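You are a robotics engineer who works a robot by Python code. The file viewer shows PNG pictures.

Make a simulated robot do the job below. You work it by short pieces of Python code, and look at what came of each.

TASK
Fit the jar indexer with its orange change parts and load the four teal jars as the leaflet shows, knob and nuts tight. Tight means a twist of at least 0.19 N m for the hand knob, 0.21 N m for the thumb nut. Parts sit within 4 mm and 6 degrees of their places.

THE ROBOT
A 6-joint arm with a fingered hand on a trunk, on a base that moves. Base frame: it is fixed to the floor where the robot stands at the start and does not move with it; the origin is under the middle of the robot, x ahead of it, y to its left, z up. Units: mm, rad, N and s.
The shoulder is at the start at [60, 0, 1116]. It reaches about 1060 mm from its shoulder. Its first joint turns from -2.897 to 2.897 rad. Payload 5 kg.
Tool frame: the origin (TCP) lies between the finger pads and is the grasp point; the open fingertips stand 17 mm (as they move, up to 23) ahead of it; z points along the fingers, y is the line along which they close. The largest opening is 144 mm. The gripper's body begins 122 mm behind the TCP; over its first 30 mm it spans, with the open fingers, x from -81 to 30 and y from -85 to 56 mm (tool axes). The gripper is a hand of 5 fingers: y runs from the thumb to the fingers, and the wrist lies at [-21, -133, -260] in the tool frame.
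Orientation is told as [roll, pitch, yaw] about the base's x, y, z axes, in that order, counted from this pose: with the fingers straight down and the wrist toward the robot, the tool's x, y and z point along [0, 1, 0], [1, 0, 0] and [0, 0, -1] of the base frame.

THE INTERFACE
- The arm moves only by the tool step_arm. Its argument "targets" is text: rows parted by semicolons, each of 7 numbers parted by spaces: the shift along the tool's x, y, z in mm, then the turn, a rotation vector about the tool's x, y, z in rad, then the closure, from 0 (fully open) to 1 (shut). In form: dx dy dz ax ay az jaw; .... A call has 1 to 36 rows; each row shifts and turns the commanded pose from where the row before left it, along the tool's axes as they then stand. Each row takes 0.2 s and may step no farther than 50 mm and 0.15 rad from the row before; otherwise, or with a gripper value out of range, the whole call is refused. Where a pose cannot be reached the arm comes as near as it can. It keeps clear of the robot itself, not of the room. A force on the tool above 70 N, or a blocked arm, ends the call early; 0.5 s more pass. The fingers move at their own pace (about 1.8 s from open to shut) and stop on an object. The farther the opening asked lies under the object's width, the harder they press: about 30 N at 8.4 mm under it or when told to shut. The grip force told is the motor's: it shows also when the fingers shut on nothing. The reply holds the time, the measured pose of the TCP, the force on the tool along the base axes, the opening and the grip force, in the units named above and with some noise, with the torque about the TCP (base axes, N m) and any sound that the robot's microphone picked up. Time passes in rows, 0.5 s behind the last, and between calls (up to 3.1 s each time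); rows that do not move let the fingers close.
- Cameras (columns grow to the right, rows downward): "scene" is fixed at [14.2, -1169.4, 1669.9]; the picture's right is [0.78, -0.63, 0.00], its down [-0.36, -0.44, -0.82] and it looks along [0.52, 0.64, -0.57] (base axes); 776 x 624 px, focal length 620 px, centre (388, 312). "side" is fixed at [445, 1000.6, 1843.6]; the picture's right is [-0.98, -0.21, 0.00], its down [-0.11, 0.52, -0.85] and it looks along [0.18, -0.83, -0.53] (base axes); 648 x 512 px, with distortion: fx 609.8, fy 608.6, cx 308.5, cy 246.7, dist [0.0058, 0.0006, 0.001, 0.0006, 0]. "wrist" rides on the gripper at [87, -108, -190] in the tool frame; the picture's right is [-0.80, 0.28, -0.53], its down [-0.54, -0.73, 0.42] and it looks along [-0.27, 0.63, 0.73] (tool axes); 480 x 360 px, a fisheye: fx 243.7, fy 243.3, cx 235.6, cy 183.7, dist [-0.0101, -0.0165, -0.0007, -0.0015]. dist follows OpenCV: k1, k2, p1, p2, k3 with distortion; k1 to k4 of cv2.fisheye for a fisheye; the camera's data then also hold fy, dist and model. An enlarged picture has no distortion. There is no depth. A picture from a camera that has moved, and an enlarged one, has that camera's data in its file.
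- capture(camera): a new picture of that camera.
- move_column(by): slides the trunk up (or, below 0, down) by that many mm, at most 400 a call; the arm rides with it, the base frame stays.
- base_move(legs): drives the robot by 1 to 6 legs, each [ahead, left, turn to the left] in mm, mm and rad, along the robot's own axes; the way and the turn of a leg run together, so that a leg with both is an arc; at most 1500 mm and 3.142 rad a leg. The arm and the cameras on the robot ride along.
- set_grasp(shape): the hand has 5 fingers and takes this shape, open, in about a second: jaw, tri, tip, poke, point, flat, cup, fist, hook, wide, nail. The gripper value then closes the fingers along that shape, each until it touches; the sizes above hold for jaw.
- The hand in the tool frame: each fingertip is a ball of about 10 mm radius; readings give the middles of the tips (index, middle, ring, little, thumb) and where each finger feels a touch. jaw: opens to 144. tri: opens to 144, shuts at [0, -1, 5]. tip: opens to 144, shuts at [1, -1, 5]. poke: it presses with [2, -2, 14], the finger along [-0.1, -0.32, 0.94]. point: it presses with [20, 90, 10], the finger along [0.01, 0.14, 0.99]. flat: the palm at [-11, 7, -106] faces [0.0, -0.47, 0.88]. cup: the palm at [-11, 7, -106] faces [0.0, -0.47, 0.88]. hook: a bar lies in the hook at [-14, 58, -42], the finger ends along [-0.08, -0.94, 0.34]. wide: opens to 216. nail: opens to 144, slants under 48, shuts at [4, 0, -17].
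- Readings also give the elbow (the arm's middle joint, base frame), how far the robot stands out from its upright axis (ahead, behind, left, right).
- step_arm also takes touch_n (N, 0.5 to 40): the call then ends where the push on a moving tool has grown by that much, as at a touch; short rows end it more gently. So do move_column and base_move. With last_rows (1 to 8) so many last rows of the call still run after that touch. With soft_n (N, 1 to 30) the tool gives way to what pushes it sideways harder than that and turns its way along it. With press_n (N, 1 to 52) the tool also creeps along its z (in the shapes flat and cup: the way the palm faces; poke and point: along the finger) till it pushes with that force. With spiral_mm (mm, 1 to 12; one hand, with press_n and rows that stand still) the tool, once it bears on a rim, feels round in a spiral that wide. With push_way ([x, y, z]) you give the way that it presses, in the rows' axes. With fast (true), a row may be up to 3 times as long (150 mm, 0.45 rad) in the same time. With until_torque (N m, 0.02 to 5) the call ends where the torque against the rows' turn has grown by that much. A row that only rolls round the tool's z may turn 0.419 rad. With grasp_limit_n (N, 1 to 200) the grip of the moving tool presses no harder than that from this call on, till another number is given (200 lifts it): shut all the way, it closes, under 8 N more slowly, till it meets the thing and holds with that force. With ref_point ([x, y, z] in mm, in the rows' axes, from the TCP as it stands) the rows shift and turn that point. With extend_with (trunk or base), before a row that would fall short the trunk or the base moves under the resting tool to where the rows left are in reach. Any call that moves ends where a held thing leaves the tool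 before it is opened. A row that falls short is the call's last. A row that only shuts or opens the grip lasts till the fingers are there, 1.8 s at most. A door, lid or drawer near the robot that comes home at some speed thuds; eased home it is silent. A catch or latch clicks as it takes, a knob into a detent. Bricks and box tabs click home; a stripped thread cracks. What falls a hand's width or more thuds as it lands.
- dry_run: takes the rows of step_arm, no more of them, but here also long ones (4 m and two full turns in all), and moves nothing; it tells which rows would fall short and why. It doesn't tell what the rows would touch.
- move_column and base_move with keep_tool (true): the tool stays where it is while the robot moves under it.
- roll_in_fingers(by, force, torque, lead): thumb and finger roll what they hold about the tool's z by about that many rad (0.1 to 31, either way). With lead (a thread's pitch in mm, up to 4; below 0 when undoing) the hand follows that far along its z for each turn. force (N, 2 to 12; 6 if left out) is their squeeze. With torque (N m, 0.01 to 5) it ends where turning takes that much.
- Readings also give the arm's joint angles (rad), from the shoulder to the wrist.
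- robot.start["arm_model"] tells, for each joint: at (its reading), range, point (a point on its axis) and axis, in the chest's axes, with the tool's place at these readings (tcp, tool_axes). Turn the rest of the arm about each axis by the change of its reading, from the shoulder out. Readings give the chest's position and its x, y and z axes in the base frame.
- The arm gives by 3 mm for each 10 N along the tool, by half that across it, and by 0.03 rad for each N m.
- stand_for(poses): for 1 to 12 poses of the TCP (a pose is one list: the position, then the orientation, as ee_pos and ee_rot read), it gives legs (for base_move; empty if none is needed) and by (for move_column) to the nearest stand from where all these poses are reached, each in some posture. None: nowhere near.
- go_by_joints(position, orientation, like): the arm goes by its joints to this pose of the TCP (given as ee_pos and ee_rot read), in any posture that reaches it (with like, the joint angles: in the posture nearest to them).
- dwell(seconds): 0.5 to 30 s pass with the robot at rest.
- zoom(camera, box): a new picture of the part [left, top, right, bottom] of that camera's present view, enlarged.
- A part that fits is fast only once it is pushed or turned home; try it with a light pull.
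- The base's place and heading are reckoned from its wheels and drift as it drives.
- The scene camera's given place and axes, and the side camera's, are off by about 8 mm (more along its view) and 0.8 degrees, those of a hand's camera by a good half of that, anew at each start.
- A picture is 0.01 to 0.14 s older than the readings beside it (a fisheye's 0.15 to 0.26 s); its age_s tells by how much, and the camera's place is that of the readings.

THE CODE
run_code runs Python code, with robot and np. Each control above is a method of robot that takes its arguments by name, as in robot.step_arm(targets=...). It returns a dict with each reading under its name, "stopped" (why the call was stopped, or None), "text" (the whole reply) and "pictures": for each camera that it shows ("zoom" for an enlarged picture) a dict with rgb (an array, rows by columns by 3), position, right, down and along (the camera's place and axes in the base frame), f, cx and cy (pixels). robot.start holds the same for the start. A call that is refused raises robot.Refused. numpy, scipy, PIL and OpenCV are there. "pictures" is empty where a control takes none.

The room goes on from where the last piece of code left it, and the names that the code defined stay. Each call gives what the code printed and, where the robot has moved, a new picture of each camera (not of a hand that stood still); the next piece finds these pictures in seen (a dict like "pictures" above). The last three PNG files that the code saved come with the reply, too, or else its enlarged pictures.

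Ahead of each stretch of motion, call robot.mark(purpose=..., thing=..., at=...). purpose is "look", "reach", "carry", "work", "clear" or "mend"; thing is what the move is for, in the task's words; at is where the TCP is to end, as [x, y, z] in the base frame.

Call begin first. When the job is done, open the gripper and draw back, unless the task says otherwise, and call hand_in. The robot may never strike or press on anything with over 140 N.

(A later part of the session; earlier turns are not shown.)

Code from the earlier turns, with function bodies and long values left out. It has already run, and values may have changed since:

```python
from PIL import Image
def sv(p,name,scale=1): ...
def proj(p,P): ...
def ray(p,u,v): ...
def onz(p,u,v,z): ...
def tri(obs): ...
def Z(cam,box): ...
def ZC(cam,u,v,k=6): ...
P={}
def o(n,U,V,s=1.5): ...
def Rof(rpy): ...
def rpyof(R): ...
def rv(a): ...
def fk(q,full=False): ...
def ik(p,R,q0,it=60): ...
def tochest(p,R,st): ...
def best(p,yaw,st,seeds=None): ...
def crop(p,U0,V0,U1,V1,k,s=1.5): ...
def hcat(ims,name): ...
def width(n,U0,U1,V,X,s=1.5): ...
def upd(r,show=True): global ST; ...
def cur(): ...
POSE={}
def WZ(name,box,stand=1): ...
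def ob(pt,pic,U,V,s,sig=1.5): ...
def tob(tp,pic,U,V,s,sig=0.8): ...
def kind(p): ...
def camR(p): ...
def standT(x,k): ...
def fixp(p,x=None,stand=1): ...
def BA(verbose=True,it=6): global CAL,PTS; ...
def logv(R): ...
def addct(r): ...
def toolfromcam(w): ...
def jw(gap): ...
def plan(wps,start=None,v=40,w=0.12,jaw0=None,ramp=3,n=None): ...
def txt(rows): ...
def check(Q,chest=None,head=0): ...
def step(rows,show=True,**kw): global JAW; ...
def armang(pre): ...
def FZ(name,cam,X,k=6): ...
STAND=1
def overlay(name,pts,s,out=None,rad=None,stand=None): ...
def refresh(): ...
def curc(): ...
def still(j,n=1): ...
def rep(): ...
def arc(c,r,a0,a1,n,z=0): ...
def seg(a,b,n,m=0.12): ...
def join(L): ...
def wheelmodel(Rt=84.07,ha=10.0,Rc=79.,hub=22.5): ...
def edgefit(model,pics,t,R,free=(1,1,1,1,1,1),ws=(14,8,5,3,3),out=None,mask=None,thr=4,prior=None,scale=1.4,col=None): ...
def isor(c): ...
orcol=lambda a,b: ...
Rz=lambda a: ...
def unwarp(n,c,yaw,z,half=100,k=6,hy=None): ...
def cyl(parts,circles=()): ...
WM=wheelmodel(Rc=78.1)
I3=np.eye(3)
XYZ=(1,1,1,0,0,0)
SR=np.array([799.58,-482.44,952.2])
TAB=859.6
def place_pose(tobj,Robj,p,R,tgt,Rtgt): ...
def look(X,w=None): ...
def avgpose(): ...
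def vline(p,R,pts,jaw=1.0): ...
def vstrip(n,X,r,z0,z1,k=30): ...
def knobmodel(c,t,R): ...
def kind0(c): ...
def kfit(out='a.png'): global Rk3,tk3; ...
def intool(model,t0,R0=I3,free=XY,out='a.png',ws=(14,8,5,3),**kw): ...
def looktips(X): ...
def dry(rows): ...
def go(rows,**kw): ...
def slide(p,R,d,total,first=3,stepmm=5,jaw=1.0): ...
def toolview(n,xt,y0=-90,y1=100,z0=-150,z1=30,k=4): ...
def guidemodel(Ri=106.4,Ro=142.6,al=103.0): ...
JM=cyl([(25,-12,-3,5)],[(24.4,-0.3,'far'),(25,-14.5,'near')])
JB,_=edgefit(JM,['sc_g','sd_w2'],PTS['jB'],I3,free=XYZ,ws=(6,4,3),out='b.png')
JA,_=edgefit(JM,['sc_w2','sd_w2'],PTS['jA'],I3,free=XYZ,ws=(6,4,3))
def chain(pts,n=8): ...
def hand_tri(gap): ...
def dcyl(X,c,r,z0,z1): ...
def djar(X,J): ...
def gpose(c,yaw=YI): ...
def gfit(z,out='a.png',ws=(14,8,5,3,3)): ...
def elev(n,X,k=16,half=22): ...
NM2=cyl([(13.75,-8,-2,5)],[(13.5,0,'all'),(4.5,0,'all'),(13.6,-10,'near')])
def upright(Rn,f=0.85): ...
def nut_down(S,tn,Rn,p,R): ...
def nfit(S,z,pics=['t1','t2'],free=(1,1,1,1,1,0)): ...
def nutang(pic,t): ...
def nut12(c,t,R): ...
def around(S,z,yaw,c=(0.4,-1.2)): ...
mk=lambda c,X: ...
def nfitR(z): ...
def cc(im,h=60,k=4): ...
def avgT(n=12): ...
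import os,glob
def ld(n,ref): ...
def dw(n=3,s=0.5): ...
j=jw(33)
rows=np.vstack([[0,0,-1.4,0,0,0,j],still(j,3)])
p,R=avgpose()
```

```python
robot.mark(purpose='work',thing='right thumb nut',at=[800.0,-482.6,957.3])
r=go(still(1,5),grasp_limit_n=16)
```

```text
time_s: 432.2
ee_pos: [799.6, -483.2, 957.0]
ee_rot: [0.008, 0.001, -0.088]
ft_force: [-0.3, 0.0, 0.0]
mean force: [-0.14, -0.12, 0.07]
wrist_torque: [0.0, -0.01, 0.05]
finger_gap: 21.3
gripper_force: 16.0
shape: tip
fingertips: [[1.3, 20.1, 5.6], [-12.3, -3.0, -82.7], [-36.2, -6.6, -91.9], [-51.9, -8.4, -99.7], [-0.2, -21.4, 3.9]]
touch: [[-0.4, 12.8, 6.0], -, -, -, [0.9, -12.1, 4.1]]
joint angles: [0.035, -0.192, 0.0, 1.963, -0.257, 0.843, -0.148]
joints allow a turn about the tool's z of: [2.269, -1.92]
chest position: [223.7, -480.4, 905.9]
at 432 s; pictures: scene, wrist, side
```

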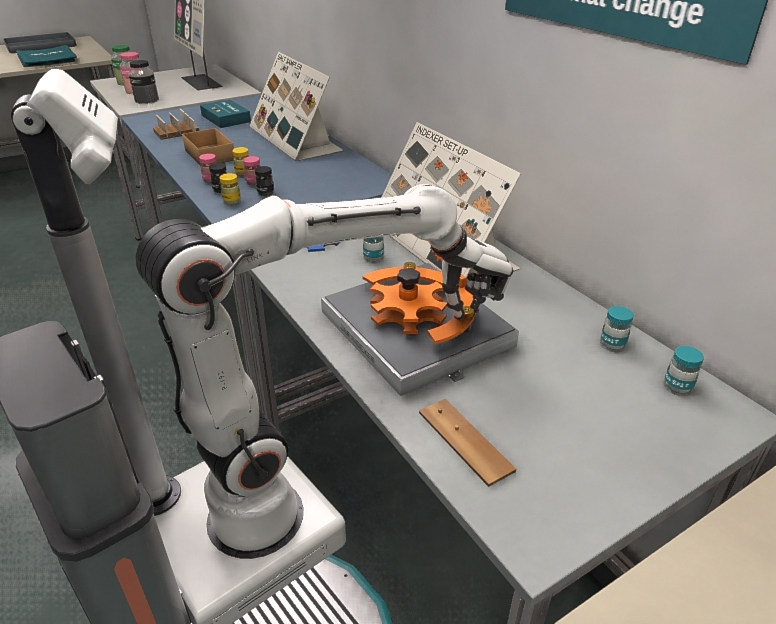

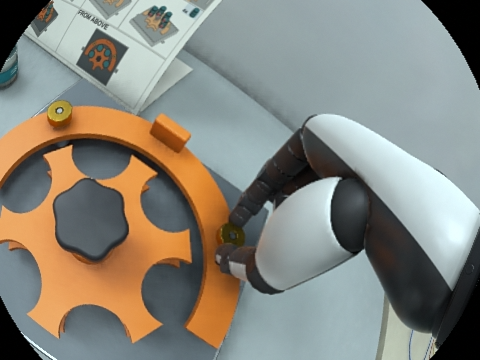

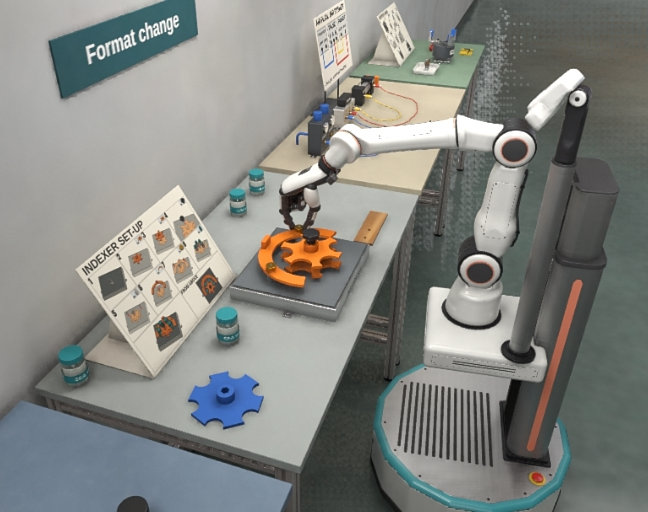

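```python
rows=np.tile([0,0,0,0,0,0.03,1.],(20,1))
r=go(rows,until_torque=0.28,ref_point=[0.2,0.0,0])
print(r['stopped'])
r=dw(2)
```

```text
time_s: 437.3
ee_pos: [798.3, -485.8, 957.3]
ee_rot: [-0.001, 0.005, -0.681]
ft_force: [-8.0, -5.7, 0.1]
wrist_torque: [-0.01, -0.01, 0.2]
finger_gap: 21.4
gripper_force: 16.2
shape: tip
fingertips: [[1.1, 19.6, 4.8], [-11.9, -3.1, -84.1], [-35.4, -5.3, -93.1], [-53.0, -8.1, -100.1], [-2.6, -20.1, 4.3]]
touch: [[1.0, 11.7, 4.4], -, -, -, [0.0, -14.2, 4.2]]
joint angles: [-0.154, -0.129, 0.0, 1.904, -0.874, 1.152, 0.745]
joints allow a turn about the tool's z of: [1.745, -2.618]
chest position: [222.5, -480.9, 906.9]
None
437.9 [798.4, -485.6, 957.3] T [-0.04, 0.02, 0.18] F [-7.8, -5.9, 0.1] gap 21.7 16.2 [1.1, 19.6, 4.8] [-2.6, -20.1, 4.3] [[0.8, 11.5, 4.9], None, None, None, [-0.3, -14.1, 4.5]]
438.4 [798.1, -485.0, 955.9] T [-0.02, 0.03, -0.02] F [-4.4, -0.4, 0.0] gap 21.8 16.1 [1.1, 19.6, 4.8] [0.9, -22.5, 4.5] [[1.4, 11.8, 4.5], None, None, None, [0.5, -14.2, 3.5]]
at 438 s; pictures: scene, wrist, side
```

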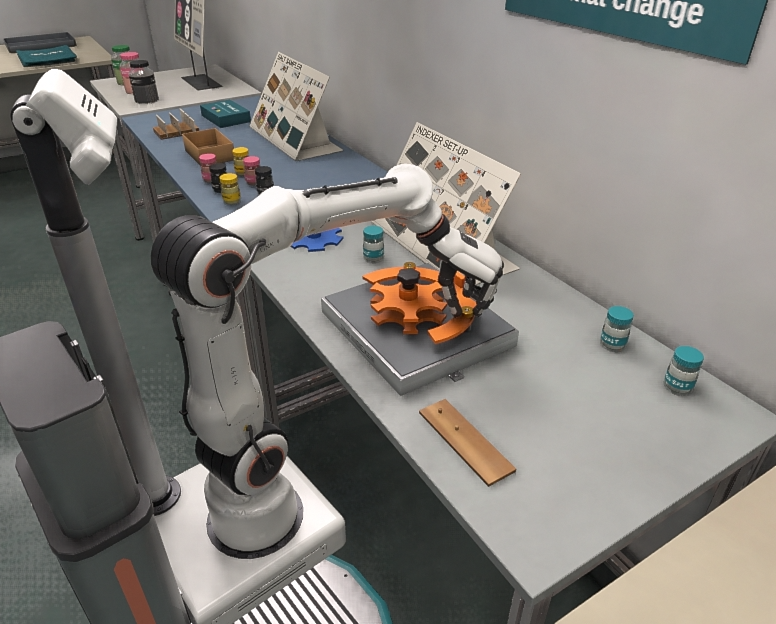

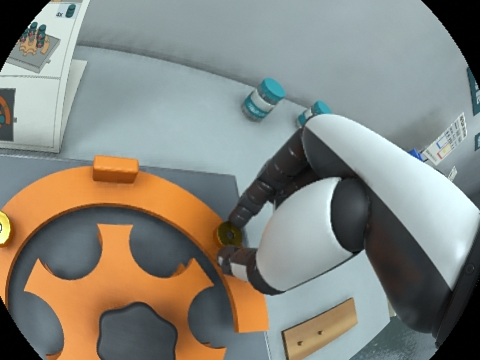

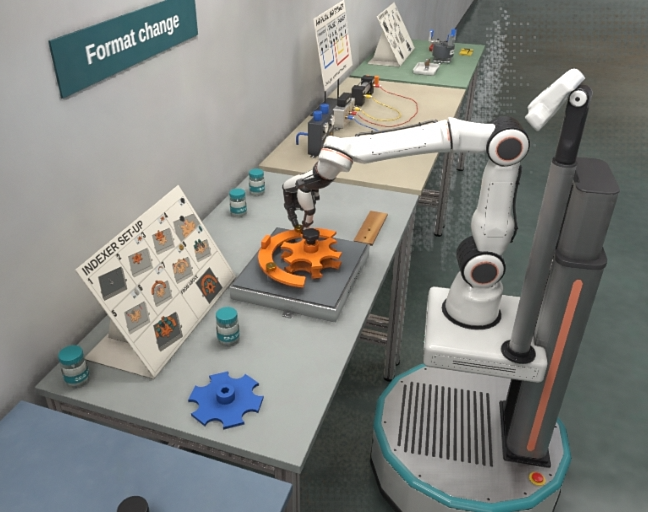

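```python
look([SR[0],SR[1],953])
hcat([cc(Image.fromarray(P['t1']['rgb']),150,2),cc(Image.fromarray(P['t2']['rgb']),150,2),Image.fromarray(P['t3']['rgb'])],'b.png')
u1=unwarp('t1',SR,0,953.2,half=17,k=12);u2=unwarp('t2',SR,0,953.2,half=17,k=12)
fs=sorted(glob.glob('/workdir/runs/start0/pics/*_zoom.png'));print([os.path.basename(f) for f in fs[-16:]])
hcat([unwarp(ld(511,'t1'),SR,0,953.2,half=17,k=12),u1,unwarp(ld(512,'t2'),SR,0,953.2,half=17,k=12),u2],'c.png')
t_,R_=edgefit(NM2,['t1'],[SR[0],SR[1],953.3],I3,free=(0,0,1,0,0,0),ws=(8,6,4,3,3),out='a.png');print(t_)
```

```text
['523_zoom.png', '532_zoom.png', '533_zoom.png', '534_zoom.png', '538_zoom.png', '539_zoom.png', '540_zoom.png', '546_zoom.png', '547_zoom.png', '548_zoom.png', '554_zoom.png', '555_zoom.png', '556_zoom.png', '572_zoom.png', '573_zoom.png', '574_zoom.png']
fit [ 799.58 -482.44  953.33] rpy [0. 0. 0.] n [100] med [0.17]
[ 799.58 -482.44  953.33]
at 438 s; pictures: b.png, c.png, a.png
```

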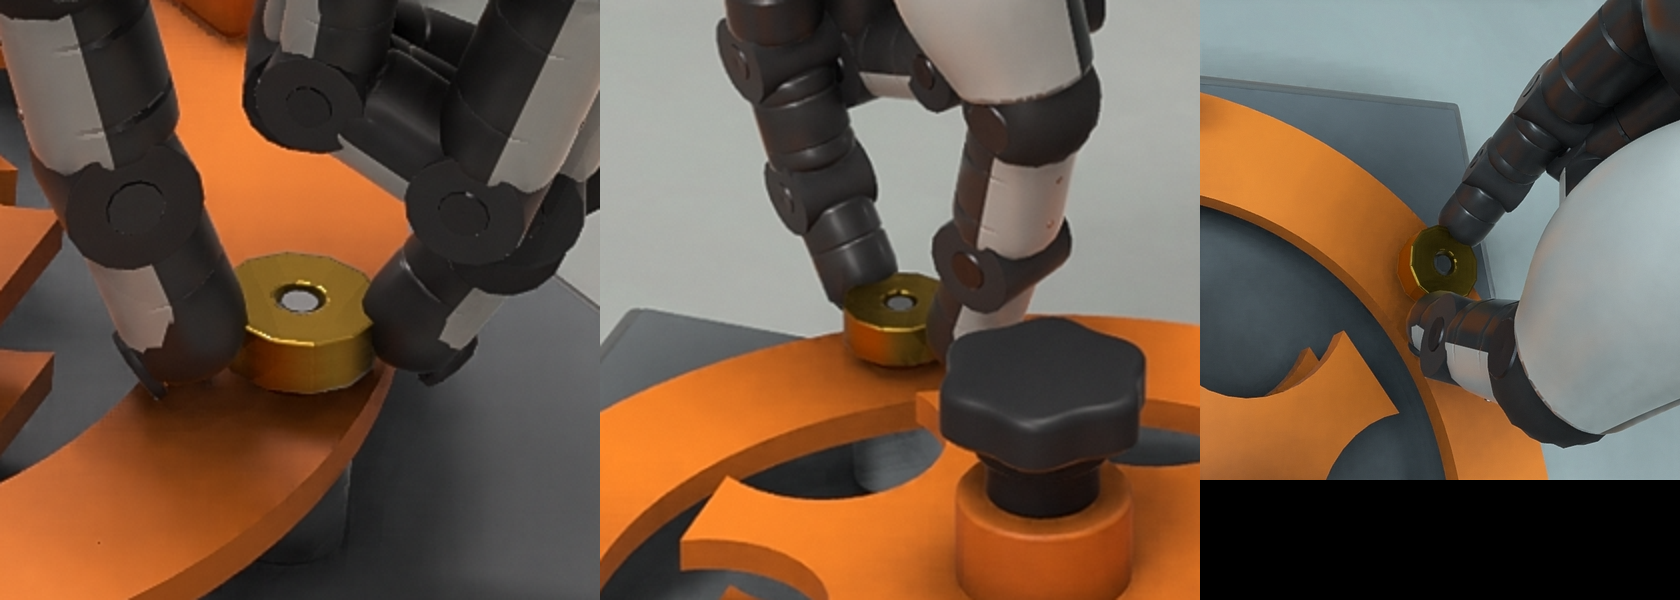

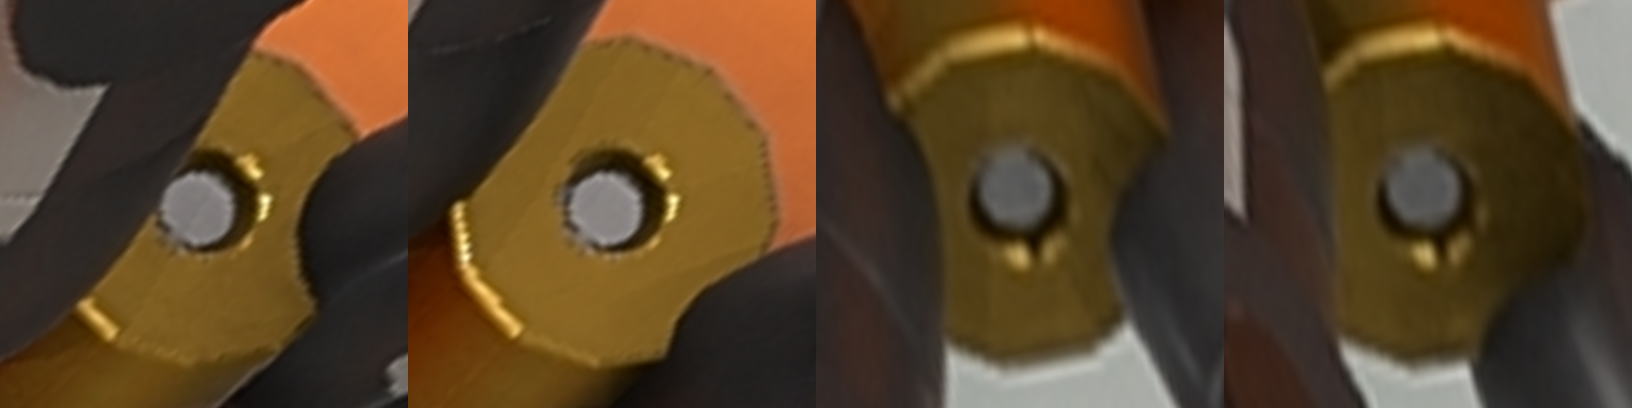

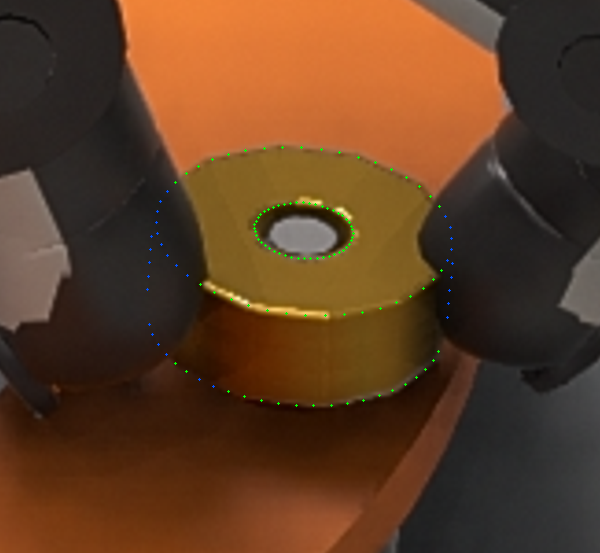

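```python
rows=np.vstack([[-0.6,-0.6,0,0,0,0,1],[-0.5,-0.5,0,0,0,0,1],still(1,2)])
r=go(rows,grasp_limit_n=23)
if r['finger_gap']>19 and r['gripper_force']>19:
    rows=np.tile([0,0,0,0,0,0.03,1.],(16,1))
    r=go(rows,until_torque=0.3,ref_point=[0.8,-1.0,0])
    print(r['stopped'])
```

```text
time_s: 439.4
ee_pos: [797.0, -483.5, 957.3]
ee_rot: [0.006, 0.002, -0.687]
ft_force: [-3.8, -2.2, 0.5]
mean force: [-3.41, -0.94, 0.5]
wrist_torque: [-0.04, -0.04, 0.04]
finger_gap: 20.3
gripper_force: 23.2
shape: tip
fingertips: [[0.0, 19.4, 5.7], [-11.9, -3.1, -84.1], [-35.4, -5.3, -93.1], [-53.0, -8.1, -100.1], [4.0, -20.3, 4.4]]
touch: [[1.1, 12.5, 6.5], -, -, -, [3.9, -12.0, 4.3]]
joint angles: [-0.159, -0.134, 0.0, 1.908, -0.878, 1.152, 0.761]
joints allow a turn about the tool's z of: [1.745, -2.618]
chest position: [222.8, -480.6, 906.9]
time_s: 444.6
ee_pos: [797.3, -483.6, 957.2]
ee_rot: [0.006, 0.003, -1.163]
ft_force: [-3.3, -1.5, 1.0]
wrist_torque: [-0.03, -0.01, 0.19]
finger_gap: 19.9
gripper_force: 23.4
shape: tip
fingertips: [[0.4, 19.7, 5.1], [-11.9, -3.1, -84.1], [-35.4, -5.3, -93.1], [-53.0, -8.1, -100.1], [-1.4, -22.1, 4.2]]
touch: [[2.0, 13.4, 6.3], -, -, -, [1.6, -13.2, 4.6]]
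joint angles: [-0.244, 0.01, 0.0, 1.756, -1.117, 1.562, 1.101]
joints allow a turn about the tool's z of: [1.222, -3.142]
chest position: [222.9, -480.5, 906.9]
None
at 445 s; pictures: scene, wrist, side
```

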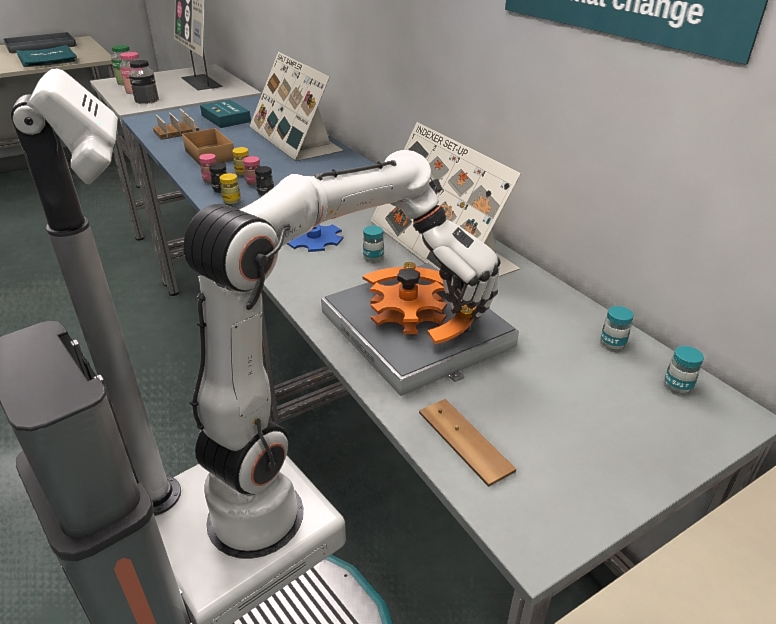

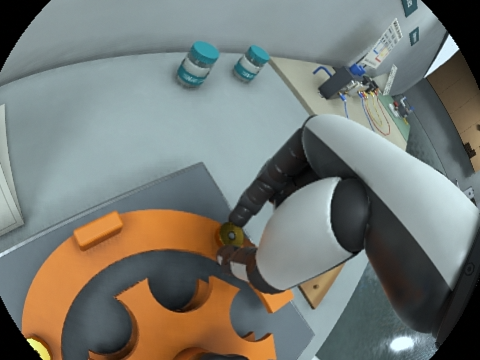

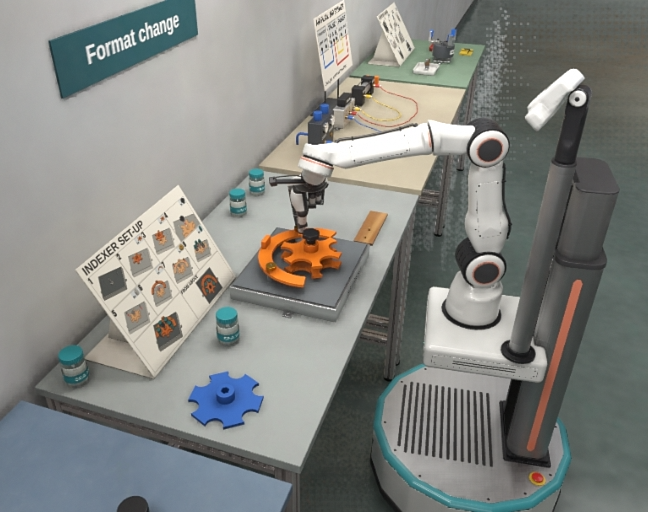

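```python
rows=np.tile([0,0,0,0,0,0.03,1.],(14,1))
r=go(rows,until_torque=0.14,ref_point=[1.3,-0.5,0])
print(r['stopped'])
r=dw(2)
look([SR[0],SR[1],953])
u1b=unwarp('t1',SR,0,953.2,half=17,k=12);u2b=unwarp('t2',SR,0,953.2,half=17,k=12)
hcat([u1,u1b,u2,u2b],'c.png')
t_,R_=edgefit(NM2,['t1'],[SR[0],SR[1],953.3],I3,free=(0,0,1,0,0,0),ws=(8,6,4,3,3),out='a.png');print(t_)
```

```text
time_s: 447.6
ee_pos: [794.0, -482.5, 957.1]
ee_rot: [-0.003, 0.011, -1.582]
ft_force: [-12.9, -0.1, 1.9]
wrist_torque: [-0.08, 0.05, 0.29]
finger_gap: 19.9
gripper_force: 23.3
shape: tip
fingertips: [[0.9, 20.1, 6.3], [-11.9, -3.1, -84.1], [-35.4, -5.3, -93.1], [-53.0, -8.1, -100.1], [-3.0, -18.8, 2.6]]
touch: [[0.9, 12.9, 6.4], -, -, -, [1.5, -12.8, 3.0]]
joint angles: [-0.258, 0.166, 0.0, 1.574, -1.241, 1.943, 1.253]
joints allow a turn about the tool's z of: [0.873, -3.491]
chest position: [222.5, -480.4, 906.9]
None
448.1 [793.9, -482.6, 957.1] T [-0.08, 0.04, 0.31] F [-12.5, 0.1, 0.4] gap 19.9 23.2 [0.9, 20.1, 6.3] [-3.0, -18.8, 2.6] [[1.6, 12.8, 6.2], None, None, None, [0.8, -12.6, 3.0]]
448.6 [793.8, -482.4, 957.3] T [-0.08, 0.02, 0.29] F [-12.2, 0.6, 0.8] gap 19.5 23.2 [0.9, 20.1, 6.3] [-3.0, -18.8, 2.6] [[0.5, 13.5, 6.9], None, None, None, [0.7, -11.7, 2.8]]
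fit [ 799.58 -482.44  953.27] rpy [0. 0. 0.] n [92] med [0.25]
[ 799.58 -482.44  953.27]
at 449 s; pictures: scene, wrist, side, c.png, a.png
```

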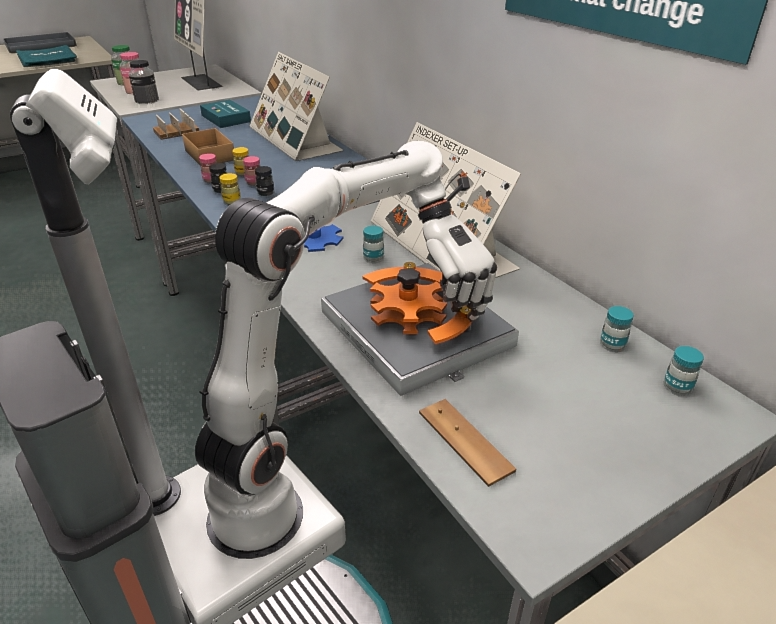

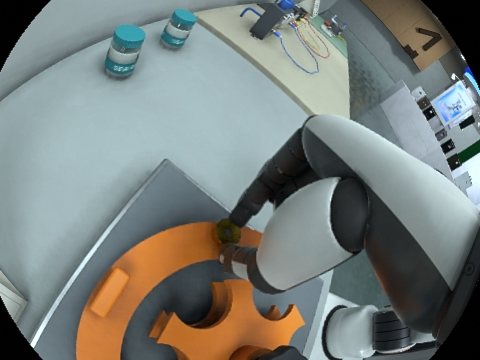

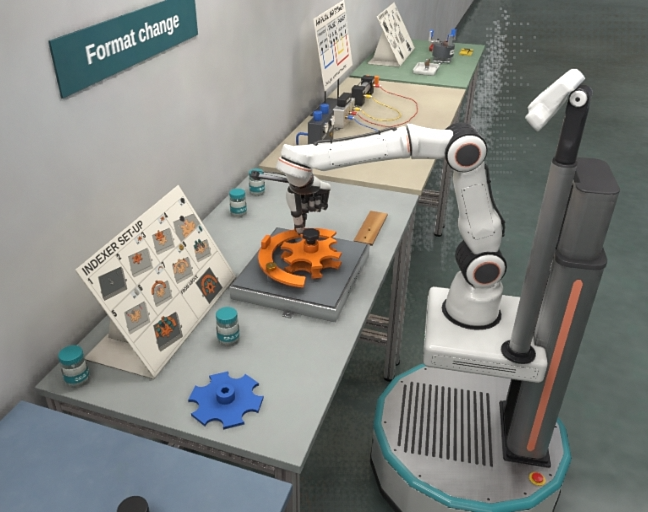

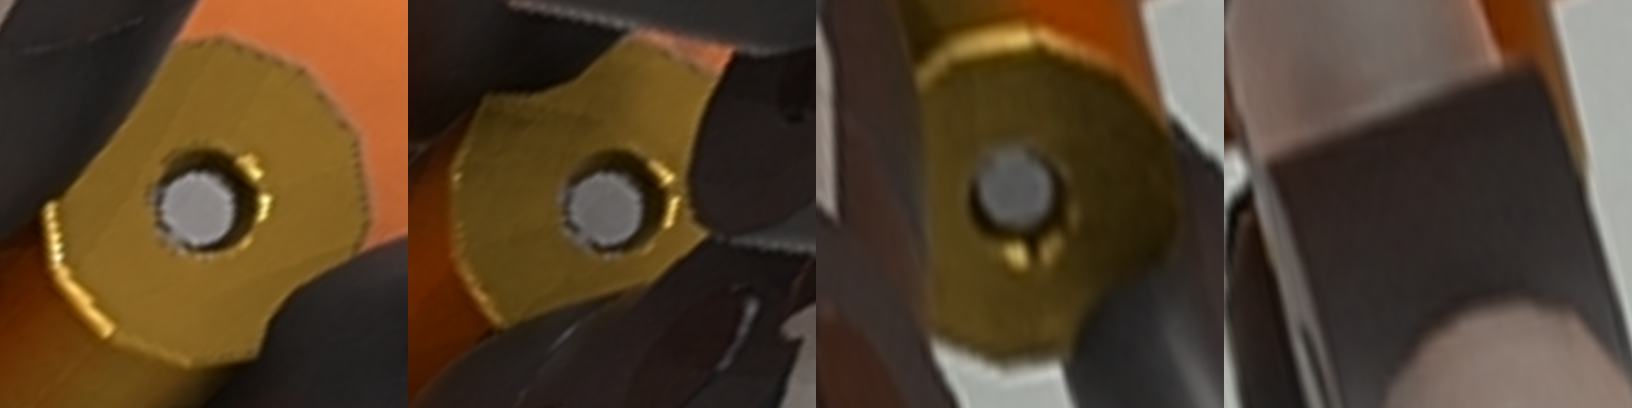

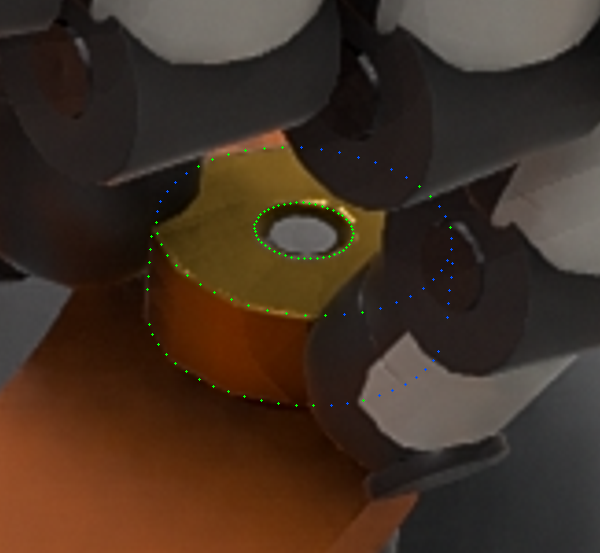

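```python
def ZZ(name,cam,u,v,k=6):
    P[name]=ZC(cam,u,v,k);POSE[name]=(*cur(),STAND);return P[name]
ZZ('w1','scene',505,11);ZZ('w2','scene',748,63);ZZ('w3','side',61,98);ZZ('w4','side',198,35)
hcat([Image.fromarray(P['w1']['rgb']),Image.fromarray(P['w2']['rgb'])],'a.png')
hcat([Image.fromarray(P['w3']['rgb']),Image.fromarray(P['w4']['rgb'])],'b.png')
ZZ('ja','scene',650,350,4);sv(P['ja'],'c.png')
```

```text
at 449 s; pictures: a.png, b.png, c.png
```

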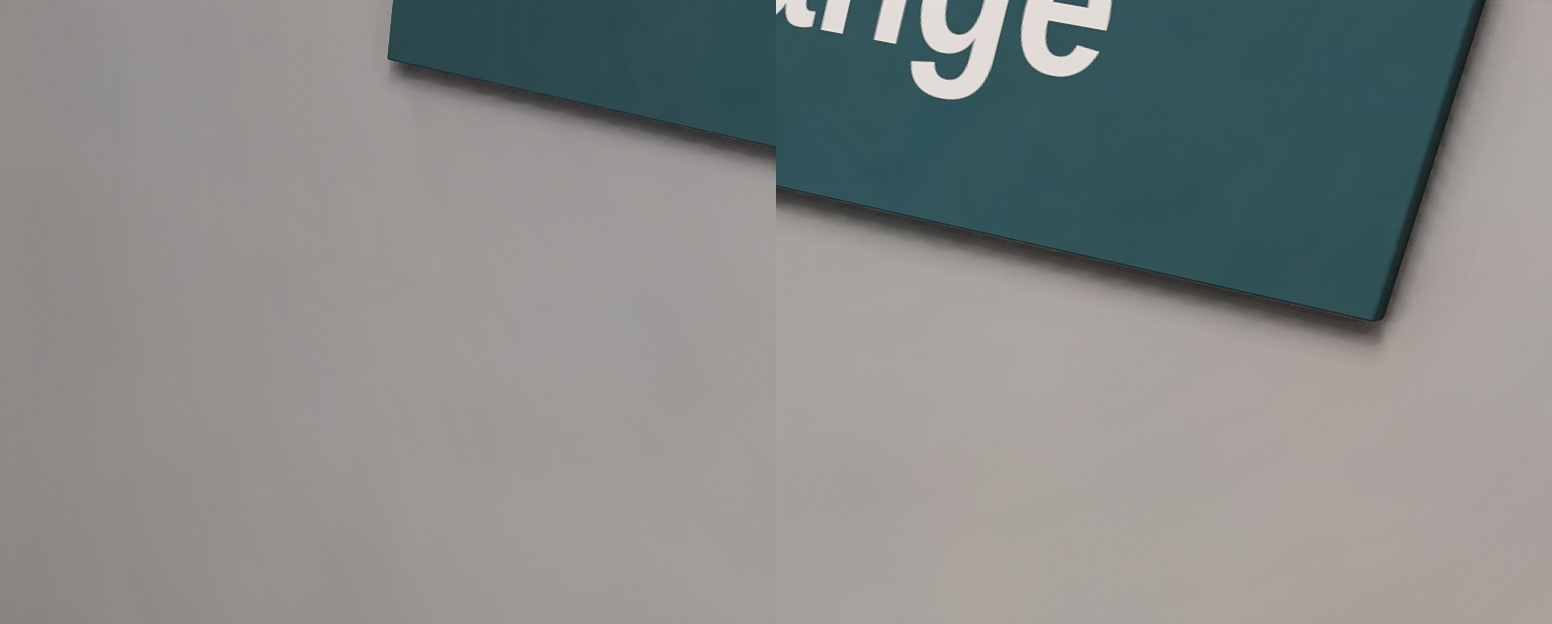

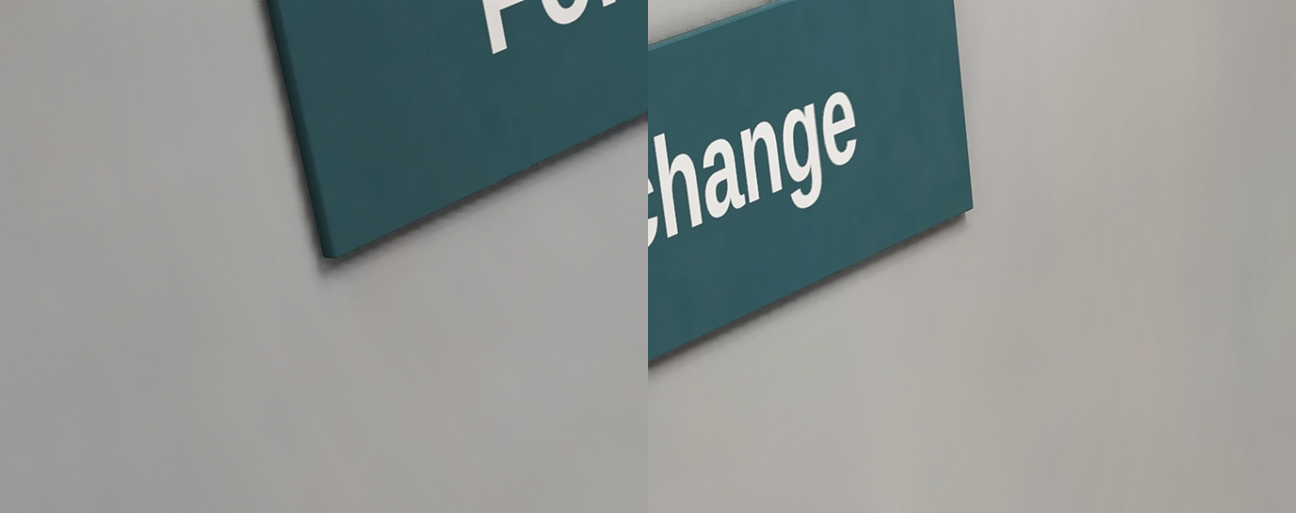

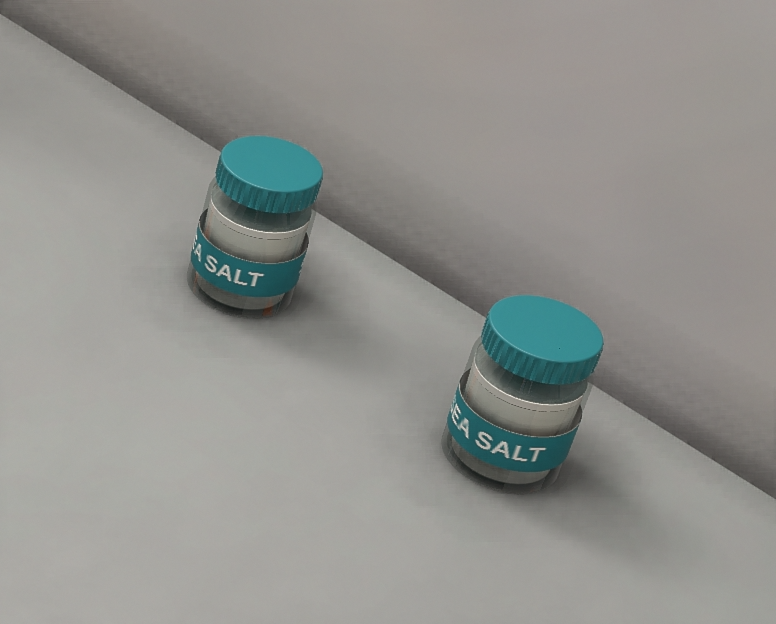

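```python
X1,e1=tri([(fixp(P['w1']),388,59),(fixp(P['w3']),336,257)]);X2,e2=tri([(fixp(P['w2']),1374-776,320),(fixp(P['w4']),972-648,209)])
print(X1,e1,X2,e2)
d=(X1-X2)[:2];d/=np.linalg.norm(d);nW=np.array([d[1],-d[0]]);print(nW,np.degrees(np.arctan2(nW[1],nW[0])))
for nm,J in (('A',JA),('B',JB),('D',[1173,127])): print(nm,(X1[:2]-np.array(J[:2]))@nW)
e=[onz(fixp(P['ja']),0,14,TAB),onz(fixp(P['ja']),776,498,TAB)];print(e,[(X1[:2]-x[:2])@nW for x in e])
print(JA,JB,WM.keys() if hasattr(WM,'keys') else type(WM))
```

```text
[1231.44 -133.82 1420.68] [0.11436039133491796, 0.11436039133476603] [1151.16 -727.43 1420.61] [0.9657317091198542, 0.9657317091198665]
[ 0.99 -0.13] -7.701585064018818
A 107.87184691552532
B 104.65749271027745
D 92.86082915127564
[array([1175.58, -423.78,  859.6 ]), array([1107.13, -937.52,  859.6 ])] [np.float64(16.494705116548396), np.float64(15.4783792320587)]
[1048.84 -679.1   942.12] [1030.62 -837.8   942.06] <class 'tuple'>
at 449 s; pictures: none, as the robot has not moved
```

```python
robot.mark(purpose='clear',thing='right thumb nut',at=[900,-585,1015])
j=jw(36)
r=step(np.vstack([still(j,1),[0,0,-3,0,0,0,j]]),show=True)
p,R=avgpose()
y0=rpyof(R)[2]
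rows,Q=plan([(p+[2,-1,22],[0,0,y0+0.05],jw(40)),(np.array([835,-520,1010]),[0,0,-1.1],jw(60)),(np.array([905,-590,1012]),[0,0,-0.6],jw(80))],start=(p,R),v=35,w=0.12,ramp=2)
r=go(rows)
FZ('t1','scene',[SR[0],SR[1],953]);FZ('t2','side',[SR[0],SR[1],953])
t_,R_=edgefit(NM2,['t1','t2'],[SR[0],SR[1],953.3],I3,free=(0,0,1,0,0,0),ws=(8,6,4,3,3),out='a.png');print(t_)
hcat([u1,unwarp('t1',SR,0,953.2,half=17,k=12),u2,unwarp('t2',SR,0,953.2,half=17,k=12)],'c.png')
```

```text
time_s: 450.7
ee_pos: [798.1, -483.2, 959.7]
ee_rot: [-0.006, 0.008, -1.591]
ft_force: [-1.0, -0.2, 0.0]
wrist_torque: [0.01, -0.01, -0.02]
finger_gap: 38.1
gripper_force: 0.1
shape: tip
fingertips: [[0.7, 29.4, 6.7], [-11.7, -3.8, -68.6], [-34.8, -9.8, -79.6], [-52.3, -11.4, -88.5], [-0.9, -30.4, 4.1]]
joint angles: [-0.255, 0.178, 0.0, 1.55, -1.251, 1.965, 1.237]
joints allow a turn about the tool's z of: [0.698, -3.491]
chest position: [224.5, -480.8, 906.2]
time_s: 453.2
ee_pos: [904.0, -591.2, 1012.7]
ee_rot: [0.001, -0.003, -0.597]
ft_force: [0.5, 0.7, -0.2]
wrist_torque: [-0.04, 0.02, 0.01]
finger_gap: 77.0
gripper_force: 0.0
shape: tip
fingertips: [[-0.4, 50.5, 6.1], [-12.5, -4.1, -66.6], [-34.8, -9.8, -79.6], [-51.6, -11.8, -87.3], [-0.9, -51.1, 4.7]]
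joint angles: [0.105, 0.138, 0.0, 1.477, -0.661, 1.133, 0.302]
joints allow a turn about the tool's z of: [1.396, -1.92]
chest position: [224.5, -481.2, 906.2]
fit [ 799.58 -482.44  953.36] rpy [0. 0. 0.] n [130, 129] med [0.17, 0.24]
[ 799.58 -482.44  953.36]
at 453 s; pictures: scene, wrist, side, a.png, c.png
```

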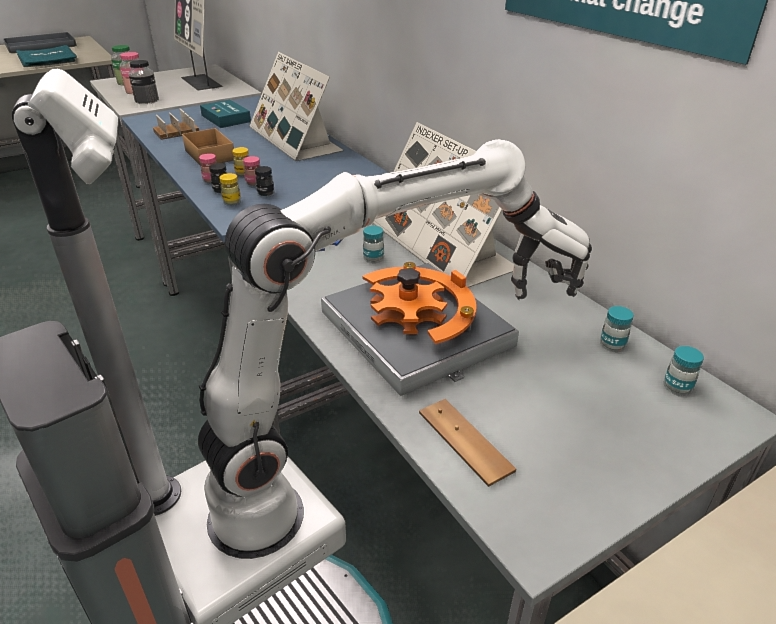

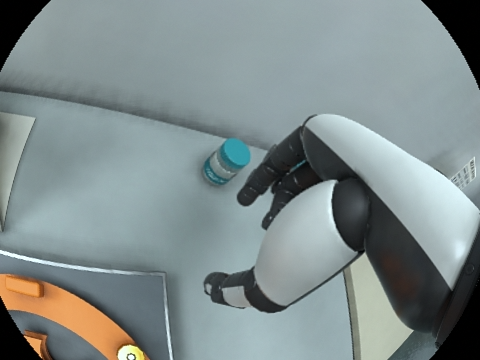

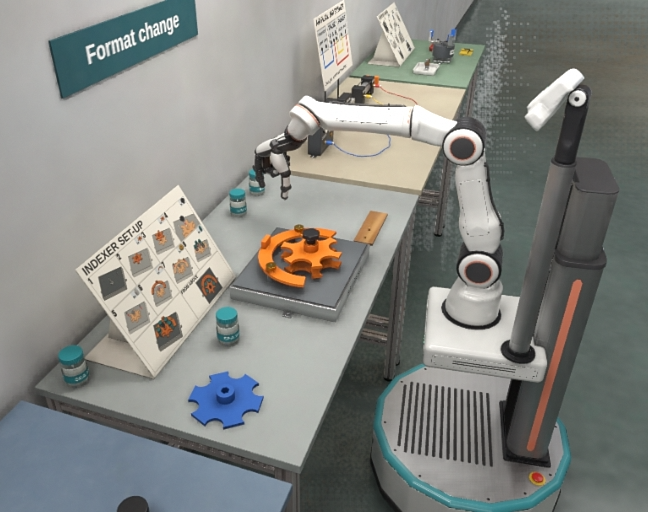

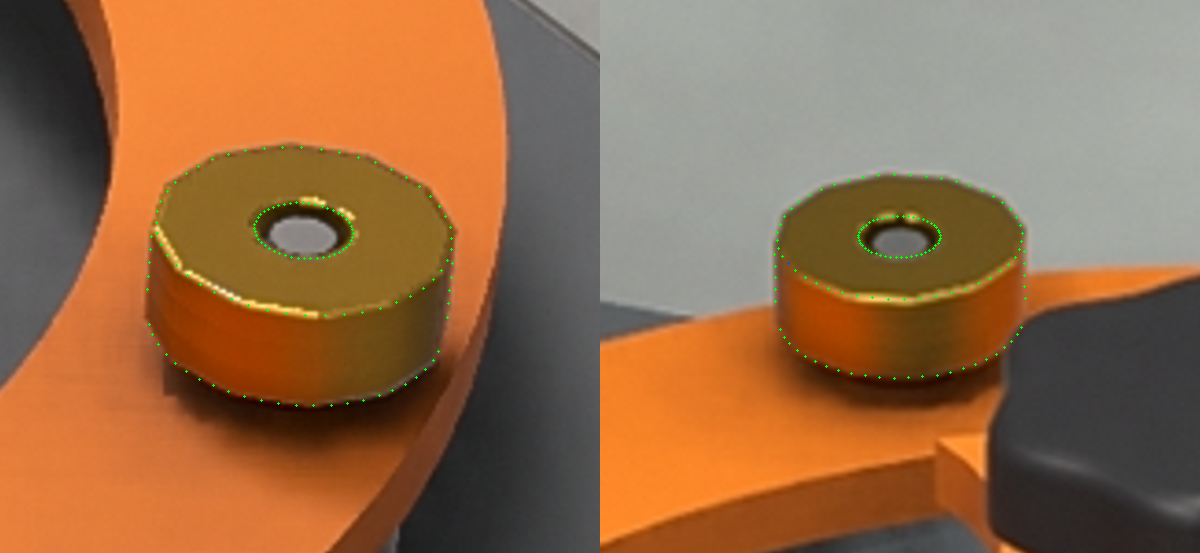

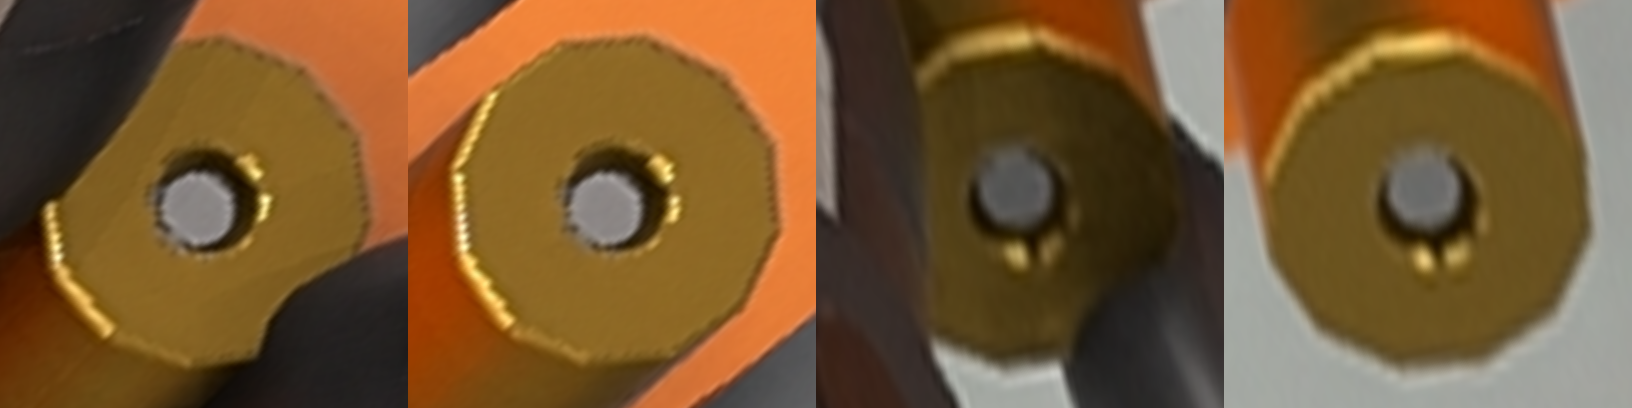

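```python
robot.mark(purpose='reach',thing='teal jar',at=[1048.5,-679,938.6])
r=upd(robot.set_grasp(shape='tri'),False);JAW=0
print(r['fingertips'],r['shape'])
CJ=np.array([-0.4,0.5,-3.5])   # cap-top centre in the tool frame when held
def jarpose(J,yaw):
    R=Rof([0,0,yaw]);return np.array(J,float)-R@CJ,R
p,R=avgpose()
yA=-0.2
pA,RA=jarpose(JA,yA)
rows,Q=plan([(np.array([1010,-656,995]),[0,0,-0.3],jw(72)),(pA+[0,0,30],[0,0,yA],jw(66))],start=(p,R),v=32,ramp=2)
check(Q);r=go(rows)
look(JA)
p,R=avgpose();print(p,pA,'jar in tool',R.T@(np.array(JA)-p))
tq,pc,Rc_=intool(JM,JA,out='a.png');print(tq,Rc_.T@(tq-pc))
```

```text
[[12.6, 76.5, 5.8], [-12.8, 76.0, 6.1], [-34.8, -9.8, -79.6], [-51.6, -11.8, -87.3], [-0.2, -81.0, 3.0]] tri
n 7 max err 0.0 min sv 57.0 max dq 0.14 q [ 0.3   0.67  0.    0.82 -0.25  1.18 -0.44]
time_s: 456.7
ee_pos: [1048.9, -677.8, 967.0]
ee_rot: [-0.002, 0.006, -0.204]
ft_force: [-0.3, 0.1, 0.1]
wrist_torque: [-0.04, 0.02, 0.0]
finger_gap: 65.7
gripper_force: 0.1
shape: tri
fingertips: [[11.9, 43.2, 5.6], [-12.3, 42.8, 5.2], [-34.8, -9.8, -79.6], [-51.6, -11.5, -87.6], [0.0, -43.9, 4.7]]
joint angles: [0.293, 0.668, 0.0, 0.826, -0.262, 1.182, -0.429]
joints allow a turn about the tool's z of: [0.873, -0.524]
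chest position: [225.6, -480.8, 905.6]
[1047.83 -677.34  967.72] [1048.43 -678.61  938.62] jar in tool [-1.47  1.46 25.6 ]
fit [1048.09 -678.52  942.12] rpy [0. 0. 0.] n [58] med [0.3]
[1048.09 -678.52  942.12] [-1.3   1.7  26.32]
at 457 s; pictures: scene, wrist, side, a.png
```

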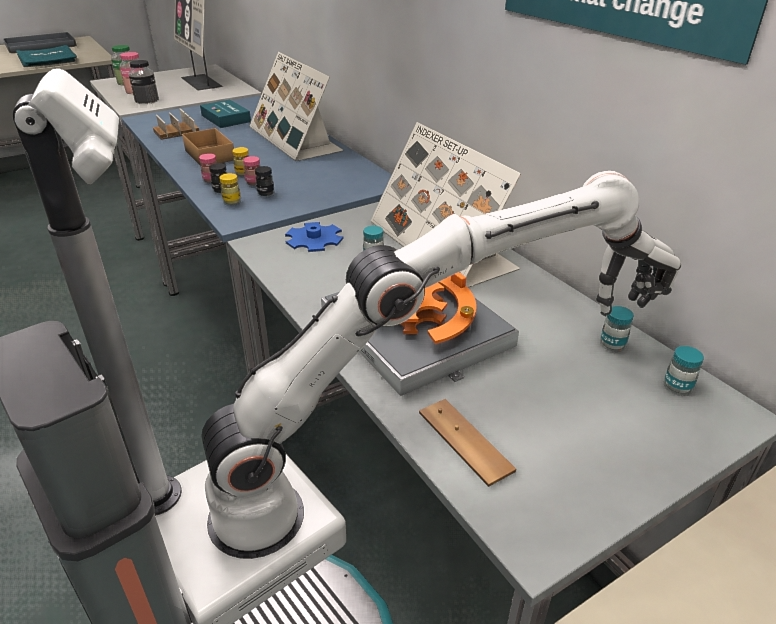

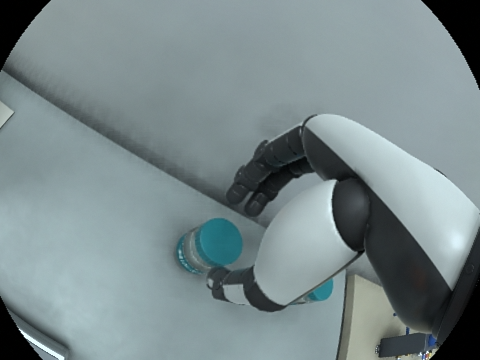

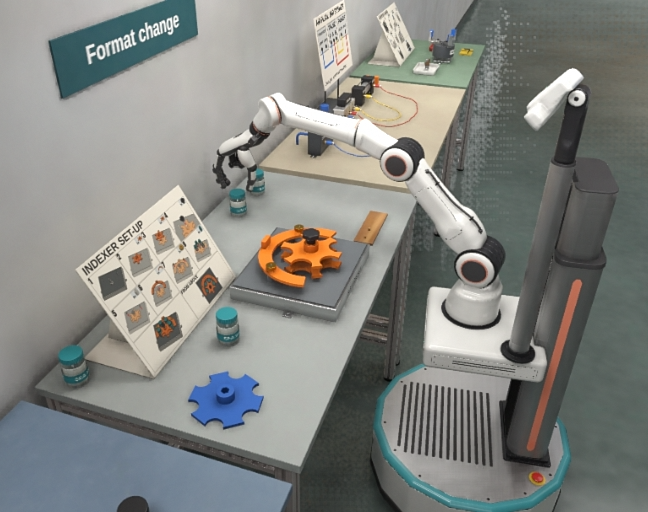

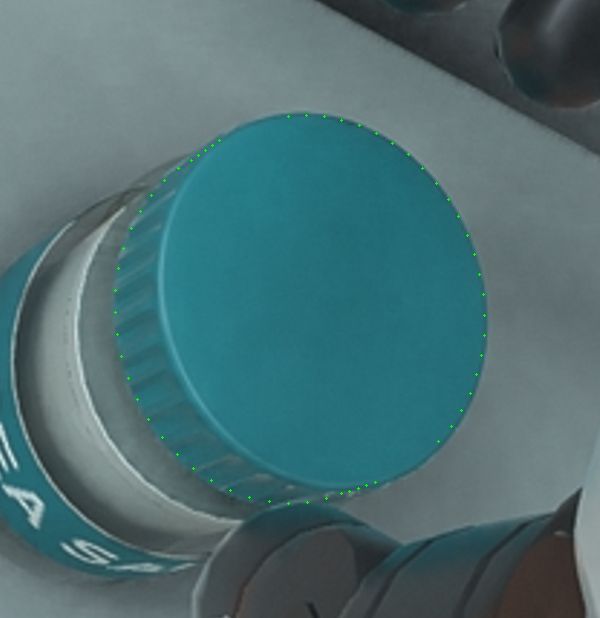

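```python
def descend(d,j,fr=(0.2,0.3,0.3,0.2)):
    return np.array([np.r_[np.array(d)*f,0,0,0,j] for f in fr])
d=np.array([-1.4,1.6,25.9])-CJ
rows=np.vstack([descend(d,jw(66)),still(jw(66),1),still(1,5)])
r=go(rows,grasp_limit_n=18)
look(JA)
tA,RAj=edgefit(JM,['t1','t2'],JA,I3,free=XYZ,ws=(8,6,4,3),out='a.png')
p,R=avgpose();print(p,'jar in tool',R.T@(tA-p))
```

```text
time_s: 460.1
ee_pos: [1049.6, -678.8, 937.5]
ee_rot: [-0.002, 0.004, -0.204]
ft_force: [0.5, -0.8, 0.1]
mean force: [0.34, -0.28, 0.1]
wrist_torque: [-0.06, -0.02, -0.02]
finger_gap: 42.0
gripper_force: 17.5
shape: tri
fingertips: [[11.8, 29.8, 6.7], [-14.1, 28.7, 5.2], [-36.1, -8.9, -89.8], [-52.5, -9.1, -97.2], [0.0, -34.0, 3.8]]
touch: [[10.1, 21.5, 6.2], [-9.1, 23.4, 5.2], -, -, [1.2, -25.3, 3.7]]
joint angles: [0.295, 0.656, 0.0, 0.918, -0.225, 1.084, -0.407]
joints allow a turn about the tool's z of: [1.047, -0.524]
chest position: [225.7, -480.9, 905.6]
fit [1048.38 -678.94  942.06] rpy [0. 0. 0.] n [44, 50] med [0.18, 0.26]
[1049.18 -678.63  938.03] jar in tool [-0.47 -0.73 -4.03]
at 460 s; pictures: scene, wrist, side, a.png
```

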